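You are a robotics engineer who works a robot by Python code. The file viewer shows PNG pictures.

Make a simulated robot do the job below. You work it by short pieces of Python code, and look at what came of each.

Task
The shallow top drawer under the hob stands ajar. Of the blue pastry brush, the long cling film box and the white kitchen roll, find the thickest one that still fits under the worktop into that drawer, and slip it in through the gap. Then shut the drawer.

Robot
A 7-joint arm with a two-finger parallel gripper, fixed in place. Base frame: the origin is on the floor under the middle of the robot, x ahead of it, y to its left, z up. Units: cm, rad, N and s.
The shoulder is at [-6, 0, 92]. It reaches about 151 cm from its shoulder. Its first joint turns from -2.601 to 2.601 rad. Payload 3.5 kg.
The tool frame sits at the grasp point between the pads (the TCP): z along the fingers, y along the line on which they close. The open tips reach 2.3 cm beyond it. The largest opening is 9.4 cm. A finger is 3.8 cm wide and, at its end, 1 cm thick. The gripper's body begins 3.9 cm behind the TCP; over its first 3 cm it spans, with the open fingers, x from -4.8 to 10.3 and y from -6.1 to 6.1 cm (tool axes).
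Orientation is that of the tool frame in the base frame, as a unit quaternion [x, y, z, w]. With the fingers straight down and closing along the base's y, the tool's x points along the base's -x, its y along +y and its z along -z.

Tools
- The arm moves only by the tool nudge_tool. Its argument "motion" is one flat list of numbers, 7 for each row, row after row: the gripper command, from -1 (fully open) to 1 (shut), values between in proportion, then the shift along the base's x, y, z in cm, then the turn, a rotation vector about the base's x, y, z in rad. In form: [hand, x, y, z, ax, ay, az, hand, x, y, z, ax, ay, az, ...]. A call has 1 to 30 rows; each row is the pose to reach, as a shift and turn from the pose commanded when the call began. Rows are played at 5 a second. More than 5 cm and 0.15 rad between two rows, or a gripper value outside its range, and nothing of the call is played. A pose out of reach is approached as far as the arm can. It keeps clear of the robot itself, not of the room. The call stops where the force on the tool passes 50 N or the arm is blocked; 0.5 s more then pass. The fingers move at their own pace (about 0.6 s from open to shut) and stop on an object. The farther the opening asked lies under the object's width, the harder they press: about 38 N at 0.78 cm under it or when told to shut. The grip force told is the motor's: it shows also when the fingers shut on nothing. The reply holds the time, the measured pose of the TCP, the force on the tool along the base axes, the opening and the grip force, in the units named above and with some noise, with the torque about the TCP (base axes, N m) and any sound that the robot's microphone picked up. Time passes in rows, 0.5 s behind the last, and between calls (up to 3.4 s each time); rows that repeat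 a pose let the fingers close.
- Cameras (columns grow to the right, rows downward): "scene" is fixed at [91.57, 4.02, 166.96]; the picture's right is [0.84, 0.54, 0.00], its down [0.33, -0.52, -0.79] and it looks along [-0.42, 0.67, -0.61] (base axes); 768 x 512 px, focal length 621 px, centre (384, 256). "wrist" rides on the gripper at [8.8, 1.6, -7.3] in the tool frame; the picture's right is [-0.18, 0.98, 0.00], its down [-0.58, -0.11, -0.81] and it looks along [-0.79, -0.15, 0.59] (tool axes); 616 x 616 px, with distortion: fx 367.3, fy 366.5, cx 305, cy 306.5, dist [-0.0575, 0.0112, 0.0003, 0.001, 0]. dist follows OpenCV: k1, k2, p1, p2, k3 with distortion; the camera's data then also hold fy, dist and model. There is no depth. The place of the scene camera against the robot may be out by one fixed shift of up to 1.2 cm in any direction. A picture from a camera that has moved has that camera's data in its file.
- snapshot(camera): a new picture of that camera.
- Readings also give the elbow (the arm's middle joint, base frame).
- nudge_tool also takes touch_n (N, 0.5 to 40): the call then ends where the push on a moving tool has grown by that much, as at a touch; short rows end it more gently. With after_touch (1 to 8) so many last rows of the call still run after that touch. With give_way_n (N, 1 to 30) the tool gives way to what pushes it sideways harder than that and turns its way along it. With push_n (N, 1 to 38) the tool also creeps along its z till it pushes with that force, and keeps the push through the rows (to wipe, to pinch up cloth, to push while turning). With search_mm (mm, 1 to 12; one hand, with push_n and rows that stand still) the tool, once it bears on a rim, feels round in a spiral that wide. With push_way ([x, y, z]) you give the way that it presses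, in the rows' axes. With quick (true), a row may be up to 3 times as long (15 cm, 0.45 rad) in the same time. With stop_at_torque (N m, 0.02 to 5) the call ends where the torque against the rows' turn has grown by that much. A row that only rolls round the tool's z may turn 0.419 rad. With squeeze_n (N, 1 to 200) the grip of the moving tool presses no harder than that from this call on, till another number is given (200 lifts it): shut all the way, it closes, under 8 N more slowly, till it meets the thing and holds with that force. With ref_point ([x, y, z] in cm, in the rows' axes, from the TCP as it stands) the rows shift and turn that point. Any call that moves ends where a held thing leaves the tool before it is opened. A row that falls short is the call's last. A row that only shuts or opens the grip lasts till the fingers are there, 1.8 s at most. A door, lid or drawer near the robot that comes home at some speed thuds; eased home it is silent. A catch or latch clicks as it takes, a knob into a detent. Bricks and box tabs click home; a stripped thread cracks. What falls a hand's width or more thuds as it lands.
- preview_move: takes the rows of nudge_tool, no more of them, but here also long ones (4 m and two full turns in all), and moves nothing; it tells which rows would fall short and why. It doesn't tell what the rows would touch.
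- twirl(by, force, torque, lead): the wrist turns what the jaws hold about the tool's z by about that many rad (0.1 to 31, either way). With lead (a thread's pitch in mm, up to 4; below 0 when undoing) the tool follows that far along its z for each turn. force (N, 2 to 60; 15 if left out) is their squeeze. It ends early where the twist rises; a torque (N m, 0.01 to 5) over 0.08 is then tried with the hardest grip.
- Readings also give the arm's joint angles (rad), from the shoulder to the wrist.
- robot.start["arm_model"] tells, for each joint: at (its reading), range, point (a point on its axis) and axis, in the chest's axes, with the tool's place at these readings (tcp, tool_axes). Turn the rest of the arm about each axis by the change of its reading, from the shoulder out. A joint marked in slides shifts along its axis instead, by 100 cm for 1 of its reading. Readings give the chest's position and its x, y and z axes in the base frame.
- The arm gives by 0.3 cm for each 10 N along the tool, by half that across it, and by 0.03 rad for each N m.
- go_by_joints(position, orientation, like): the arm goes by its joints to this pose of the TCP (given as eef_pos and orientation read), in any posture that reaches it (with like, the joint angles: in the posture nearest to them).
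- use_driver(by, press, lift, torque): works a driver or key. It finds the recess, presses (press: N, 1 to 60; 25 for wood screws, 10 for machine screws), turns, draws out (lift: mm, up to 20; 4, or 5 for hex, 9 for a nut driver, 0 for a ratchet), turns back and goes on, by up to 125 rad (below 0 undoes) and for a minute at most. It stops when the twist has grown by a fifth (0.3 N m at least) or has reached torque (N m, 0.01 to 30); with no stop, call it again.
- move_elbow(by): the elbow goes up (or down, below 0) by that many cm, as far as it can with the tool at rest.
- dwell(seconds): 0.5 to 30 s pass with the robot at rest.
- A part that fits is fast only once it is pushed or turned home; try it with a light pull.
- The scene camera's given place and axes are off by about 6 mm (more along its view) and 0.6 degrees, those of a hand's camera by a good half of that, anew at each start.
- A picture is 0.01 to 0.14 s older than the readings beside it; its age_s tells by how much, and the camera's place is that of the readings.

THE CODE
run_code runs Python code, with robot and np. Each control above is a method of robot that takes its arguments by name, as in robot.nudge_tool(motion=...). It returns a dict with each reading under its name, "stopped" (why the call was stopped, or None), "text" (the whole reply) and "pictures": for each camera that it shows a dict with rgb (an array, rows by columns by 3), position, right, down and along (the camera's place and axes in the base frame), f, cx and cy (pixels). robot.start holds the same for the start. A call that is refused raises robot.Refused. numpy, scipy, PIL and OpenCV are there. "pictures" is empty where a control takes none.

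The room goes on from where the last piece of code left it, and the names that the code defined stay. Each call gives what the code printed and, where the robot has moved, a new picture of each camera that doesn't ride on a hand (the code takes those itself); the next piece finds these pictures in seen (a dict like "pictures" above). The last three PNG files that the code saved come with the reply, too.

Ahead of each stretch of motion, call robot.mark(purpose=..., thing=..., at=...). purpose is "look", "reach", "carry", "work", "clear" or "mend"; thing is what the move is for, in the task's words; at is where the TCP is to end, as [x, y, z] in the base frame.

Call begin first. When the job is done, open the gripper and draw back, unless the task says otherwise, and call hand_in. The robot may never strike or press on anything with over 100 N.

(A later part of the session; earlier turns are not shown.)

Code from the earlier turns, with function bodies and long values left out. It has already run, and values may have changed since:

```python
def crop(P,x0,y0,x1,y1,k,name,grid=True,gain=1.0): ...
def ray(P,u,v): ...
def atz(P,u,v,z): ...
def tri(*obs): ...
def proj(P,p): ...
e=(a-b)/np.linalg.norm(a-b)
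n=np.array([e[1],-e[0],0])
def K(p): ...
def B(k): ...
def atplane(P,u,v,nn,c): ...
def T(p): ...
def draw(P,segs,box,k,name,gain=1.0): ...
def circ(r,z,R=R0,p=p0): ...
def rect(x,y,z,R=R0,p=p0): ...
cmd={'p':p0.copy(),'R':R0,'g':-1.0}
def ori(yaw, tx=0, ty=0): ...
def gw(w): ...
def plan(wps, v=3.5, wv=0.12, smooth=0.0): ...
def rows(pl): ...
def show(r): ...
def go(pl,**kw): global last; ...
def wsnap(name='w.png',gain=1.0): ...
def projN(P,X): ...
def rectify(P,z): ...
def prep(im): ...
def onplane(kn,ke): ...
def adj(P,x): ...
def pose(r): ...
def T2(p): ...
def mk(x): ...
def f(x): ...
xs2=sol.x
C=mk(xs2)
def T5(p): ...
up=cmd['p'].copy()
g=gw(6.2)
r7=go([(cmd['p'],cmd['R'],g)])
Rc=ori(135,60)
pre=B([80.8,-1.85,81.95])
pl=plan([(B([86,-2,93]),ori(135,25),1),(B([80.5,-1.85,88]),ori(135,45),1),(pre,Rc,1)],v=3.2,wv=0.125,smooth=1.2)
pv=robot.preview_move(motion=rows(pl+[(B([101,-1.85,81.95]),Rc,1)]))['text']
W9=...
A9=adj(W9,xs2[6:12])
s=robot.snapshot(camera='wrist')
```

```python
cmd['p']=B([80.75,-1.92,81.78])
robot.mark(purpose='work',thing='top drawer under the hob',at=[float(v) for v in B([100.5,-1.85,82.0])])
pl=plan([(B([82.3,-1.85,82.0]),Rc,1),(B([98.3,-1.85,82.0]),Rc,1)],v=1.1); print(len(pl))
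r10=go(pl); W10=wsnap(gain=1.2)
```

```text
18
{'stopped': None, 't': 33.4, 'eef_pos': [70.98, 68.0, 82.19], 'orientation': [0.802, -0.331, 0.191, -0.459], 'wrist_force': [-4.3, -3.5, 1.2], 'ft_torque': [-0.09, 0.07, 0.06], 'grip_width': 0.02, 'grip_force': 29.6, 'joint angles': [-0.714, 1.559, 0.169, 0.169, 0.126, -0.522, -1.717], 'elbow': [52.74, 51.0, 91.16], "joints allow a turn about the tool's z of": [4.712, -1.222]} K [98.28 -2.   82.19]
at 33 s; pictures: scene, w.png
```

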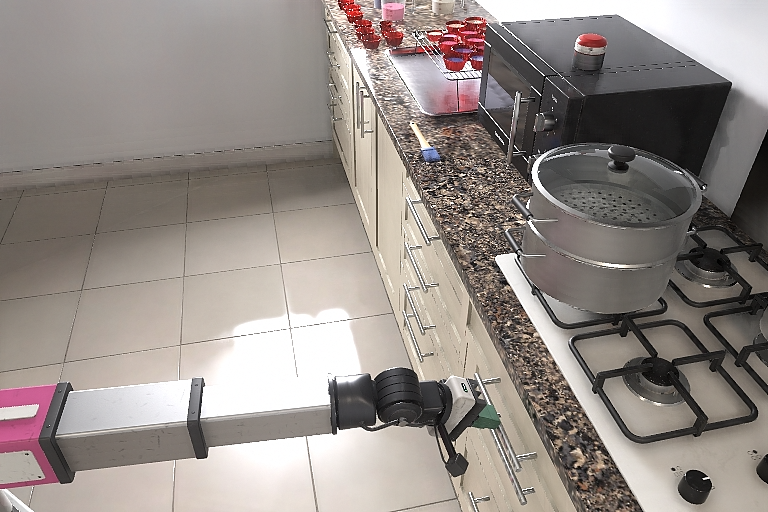

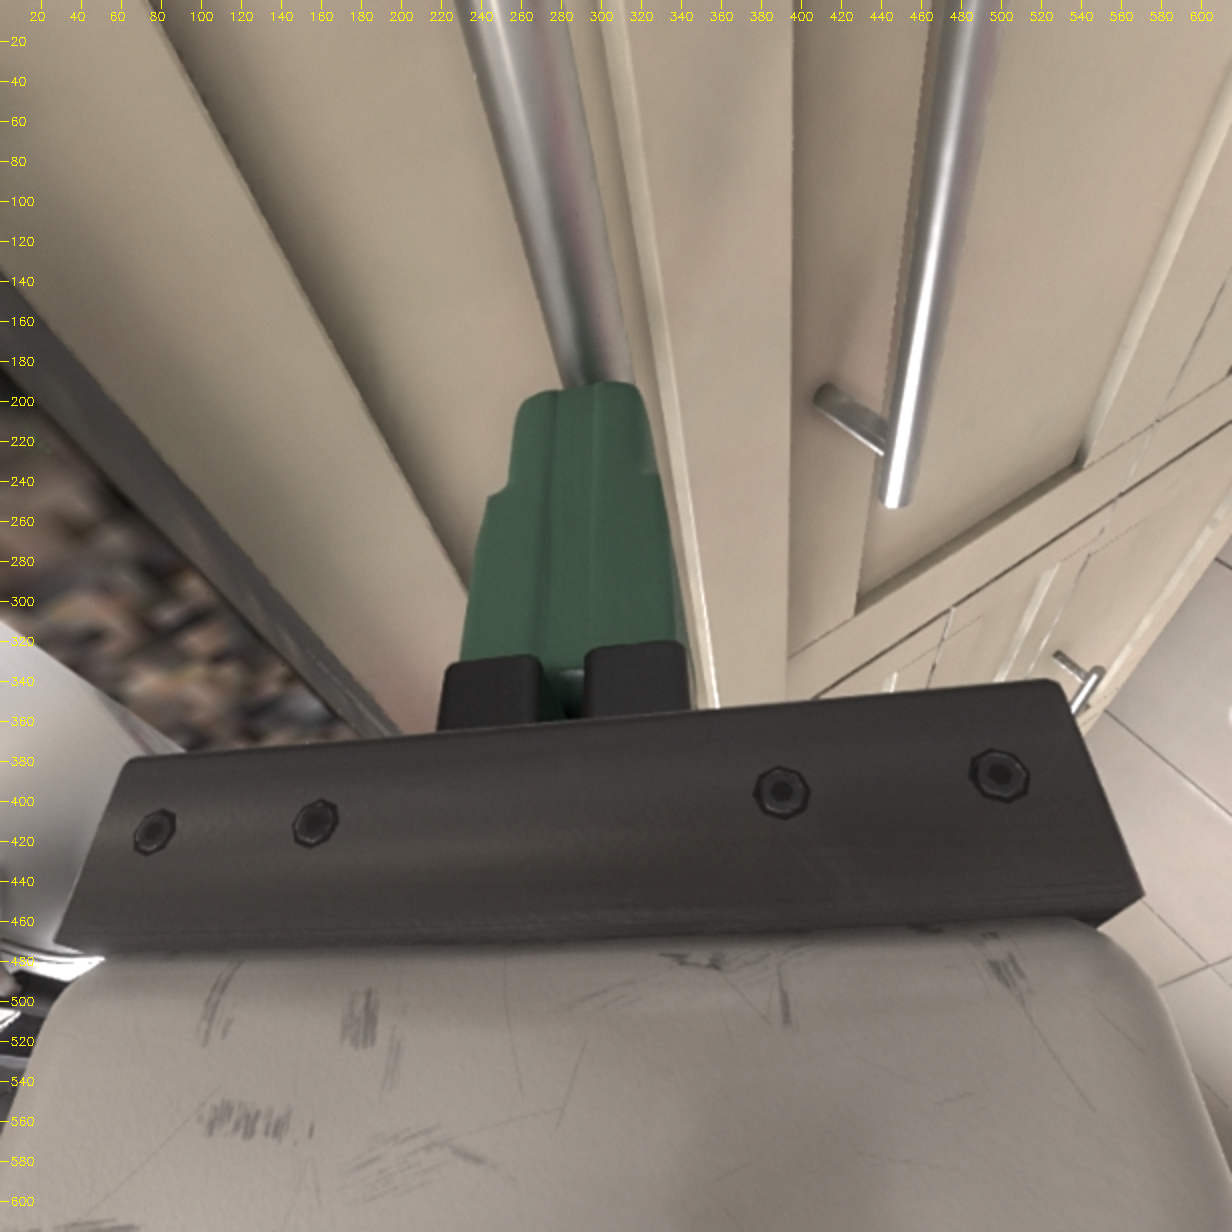

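```python
pl=plan([(B([101.4,-1.85,81.9]),Rc,1)],v=0.3); print(len(pl))
r11=go(pl,touch_n=10); W11=wsnap(gain=1.2)
```

```text
13
t: 36.2
eef_pos: [72.45, 69.69, 81.96]
orientation: [0.801, -0.331, 0.191, -0.46]
wrist_force: [-1.6, -2.9, -0.8]
ft_torque: [-0.01, 0.05, 0.06]
grip_width: 0.02
grip_force: 28.7
joint angles: [-0.714, 1.557, 0.18, 0.18, 0.124, -0.52, -1.714]
elbow: [54.74, 52.57, 90.85]
joints allow a turn about the tool's z of: [4.712, -1.222]
chest position: [-6.08, 0.04, 91.84]
chest axes: [[1.0, 0.0, 0.0003], [0.0, 1.0, -0.0011], [-0.0003, 0.0011, 1.0]]
heard: click
stopped in row 12: the force on the tool changed by as much as was asked; the commanded pose now lies on the row's line, as far along as the tool got
{'stopped': "stopped in row 12: the force on the tool changed by as much as was asked; the commanded pose now lies on the row's line, as far along as the tool got", 't': 36.2, 'eef_pos': [72.45, 69.69, 81.96], 'orientation': [0.801, -0.331, 0.191, -0.46], 'wrist_force': [-1.6, -2.9, -0.8], 'ft_torque': [-0.01, 0.05, 0.06], 'grip_width': 0.02, 'grip_force': 28.7, 'joint angles': [-0.714, 1.557, 0.18, 0.18, 0.124, -0.52, -1.714], 'elbow': [54.74, 52.57, 90.85], "joints allow a turn about the tool's z of": [4.712, -1.222], 'heard': 'click', 'stopped in row 12': "the force on the tool changed by as much as was asked; the commanded pose now lies on the row's line, as far along as the tool got"} K [100.51  -1.84  81.96]
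at 36 s; pictures: scene, w.png
```

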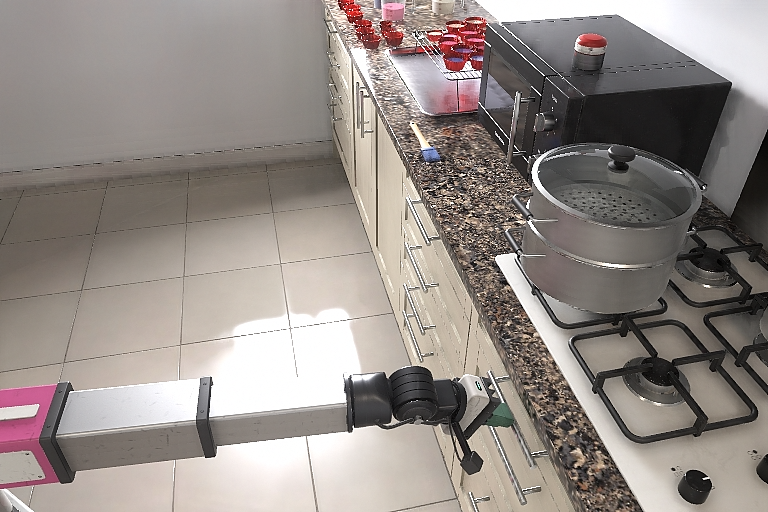

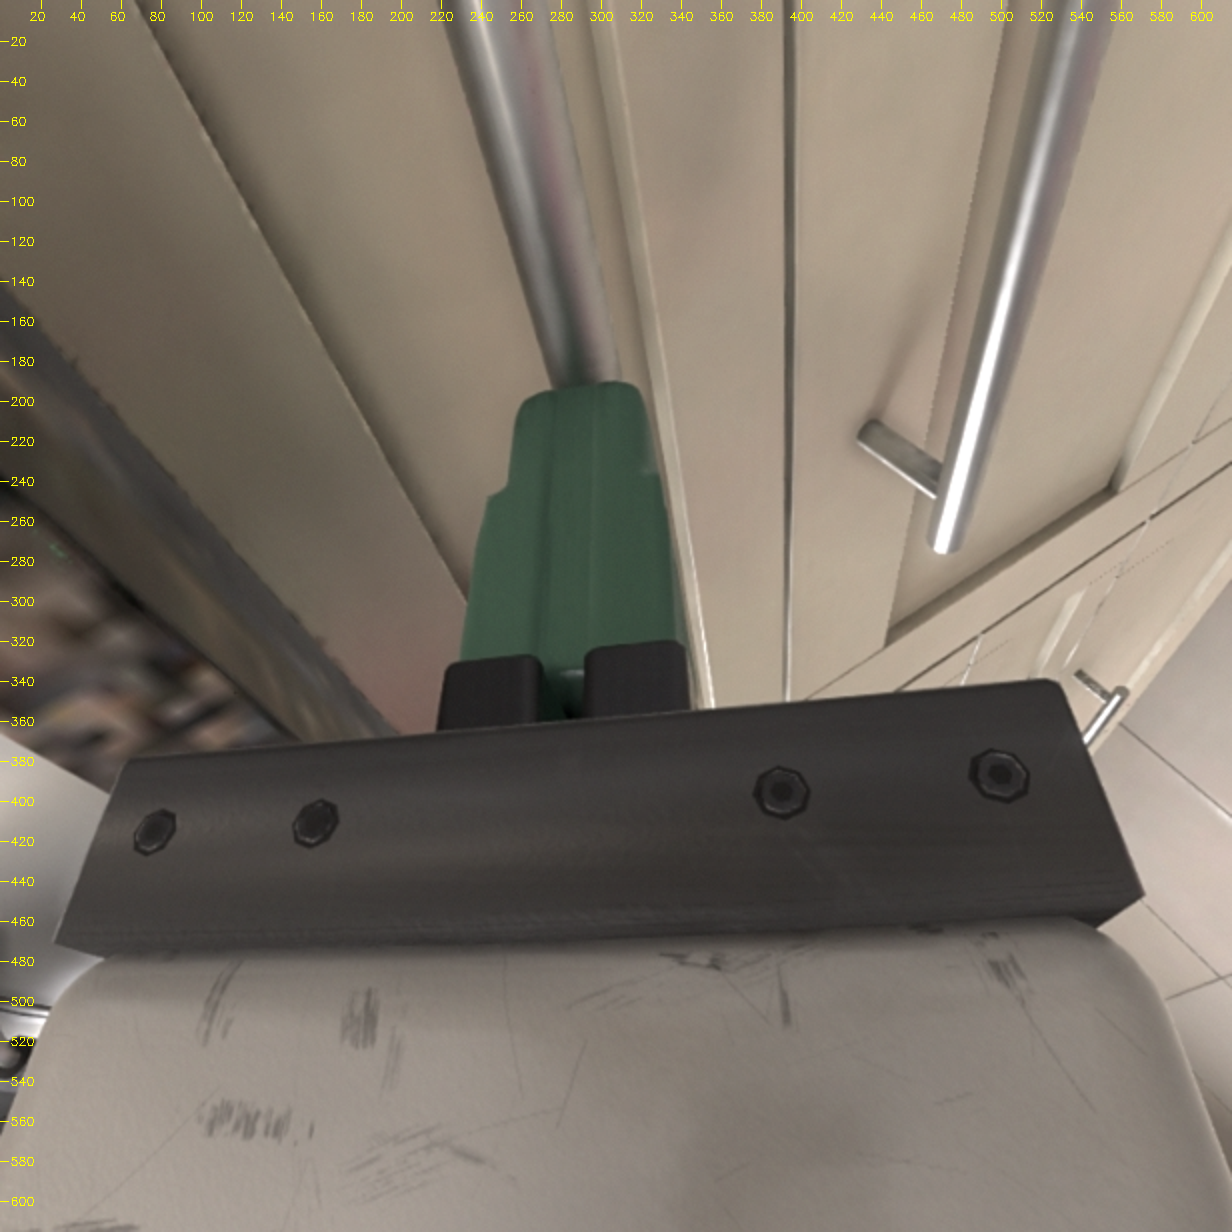

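```python
end=B([82,-1.85,90])
robot.mark(purpose='clear',thing='top drawer under the hob',at=[float(v) for v in end])
r12=go(plan([(B([97,-1.85,83.4]),cmd['R'],1),(B([87,-1.85,87.8]),cmd['R'],-1),(end,cmd['R'],-1)],v=2.8)); W12=wsnap(gain=1.2)
SE=seen['scene']; crop(SE,400,240,600,512,4,'a.png')
SEa=adj(SE,xs2[:6]); print([proj(SEa,B([102.85,ee,80.5])).round(1) for ee in(8.2,-11.9)])
```

```text
{'stopped': None, 't': 38.5, 'eef_pos': [59.39, 56.51, 90.05], 'orientation': [0.801, -0.331, 0.191, -0.46], 'wrist_force': [-0.5, -1.0, -1.2], 'ft_torque': [0.03, 0.02, -0.01], 'grip_width': 9.36, 'grip_force': 0.1, 'joint angles': [-0.696, 1.665, 0.089, 0.089, 0.129, -0.63, -1.719], 'elbow': [41.57, 39.47, 97.81], "joints allow a turn about the tool's z of": [4.712, -1.222]} K [81.96 -1.95 90.05]
[array([487.6, 371.6]), array([531.8, 466.9])]
at 39 s; pictures: scene, w.png, a.png
```

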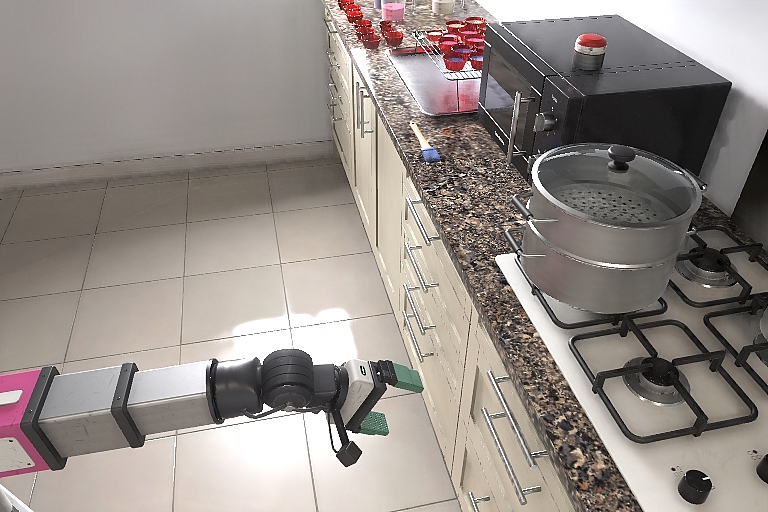

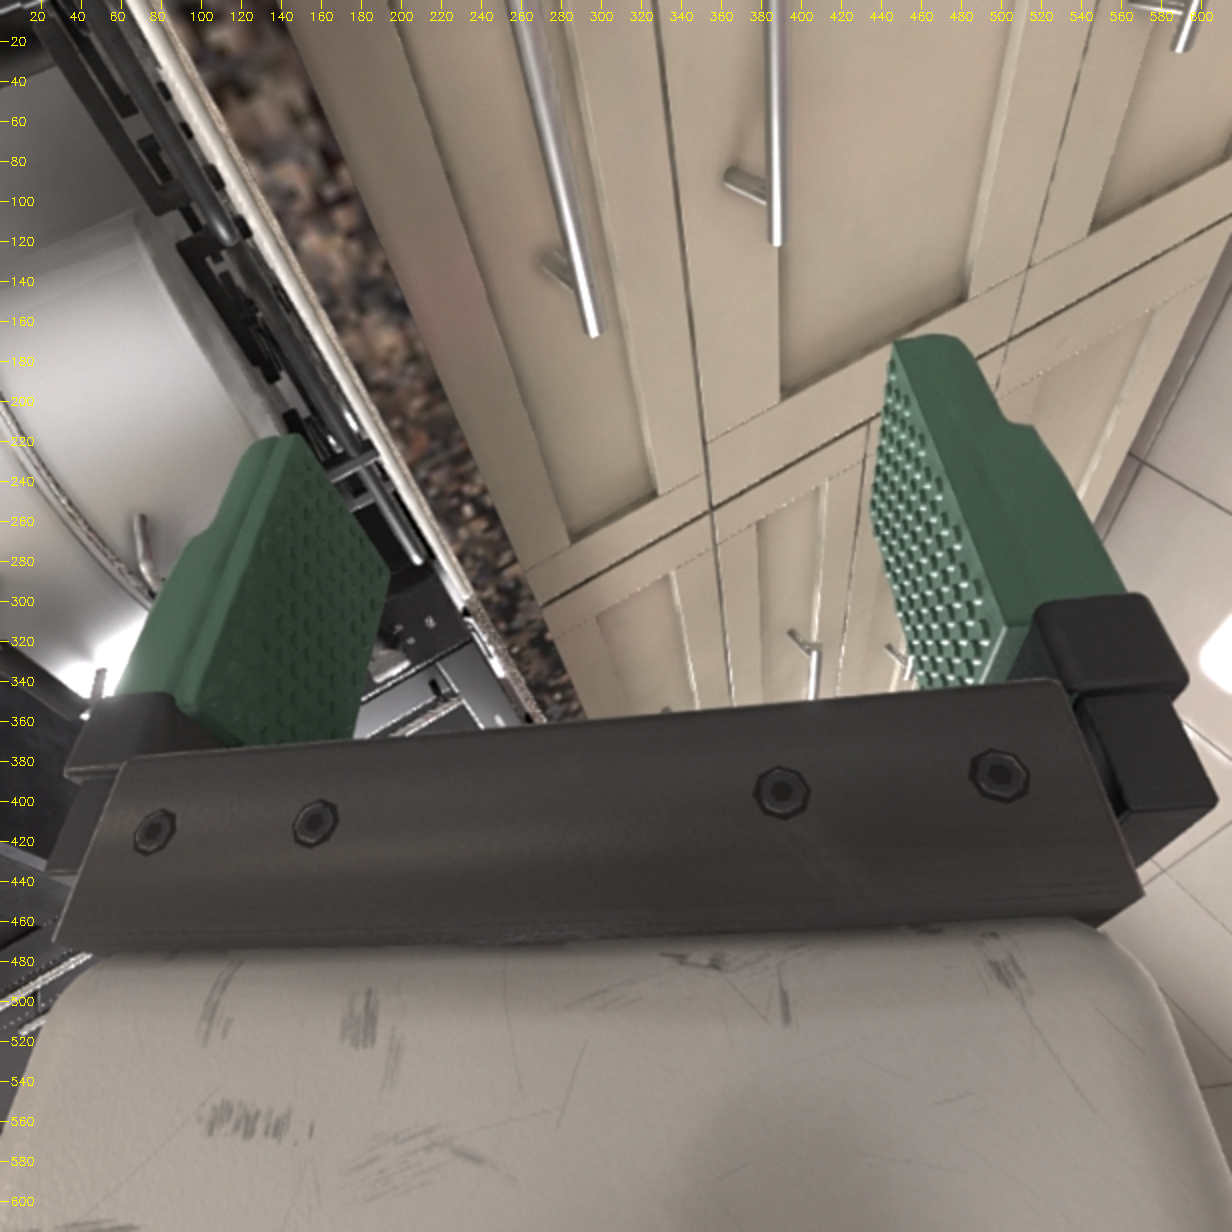

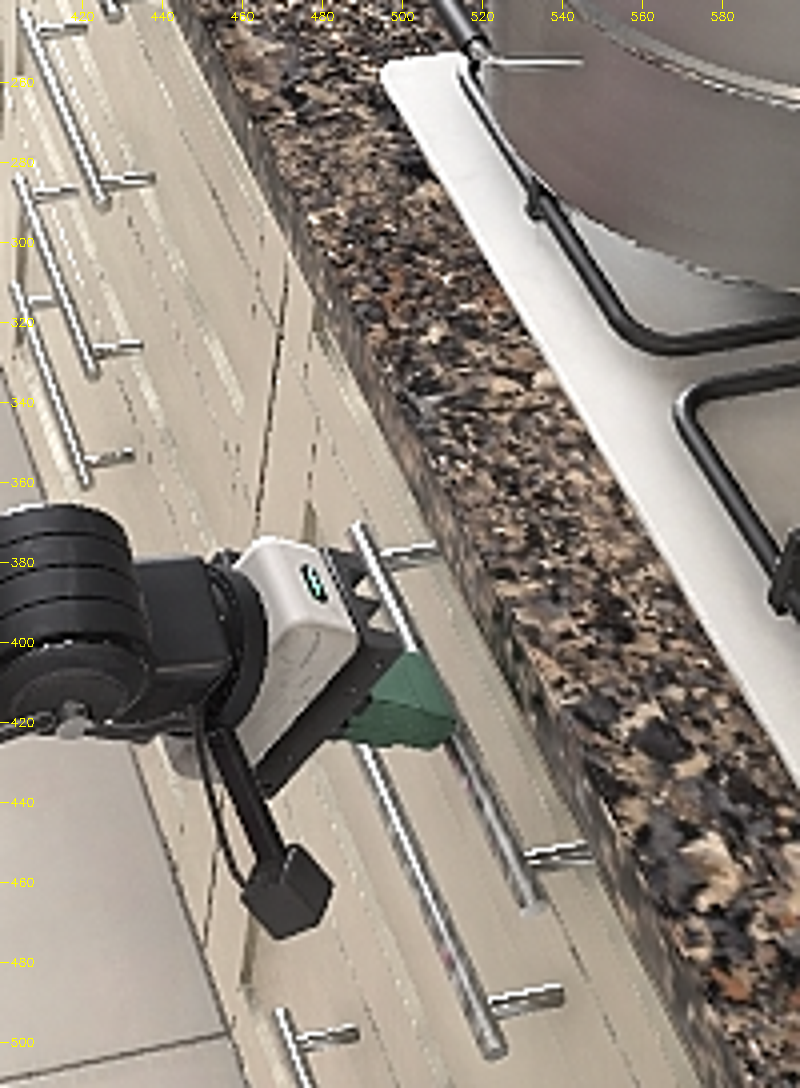

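Request:
hand_in()

```text
Handed in.
```

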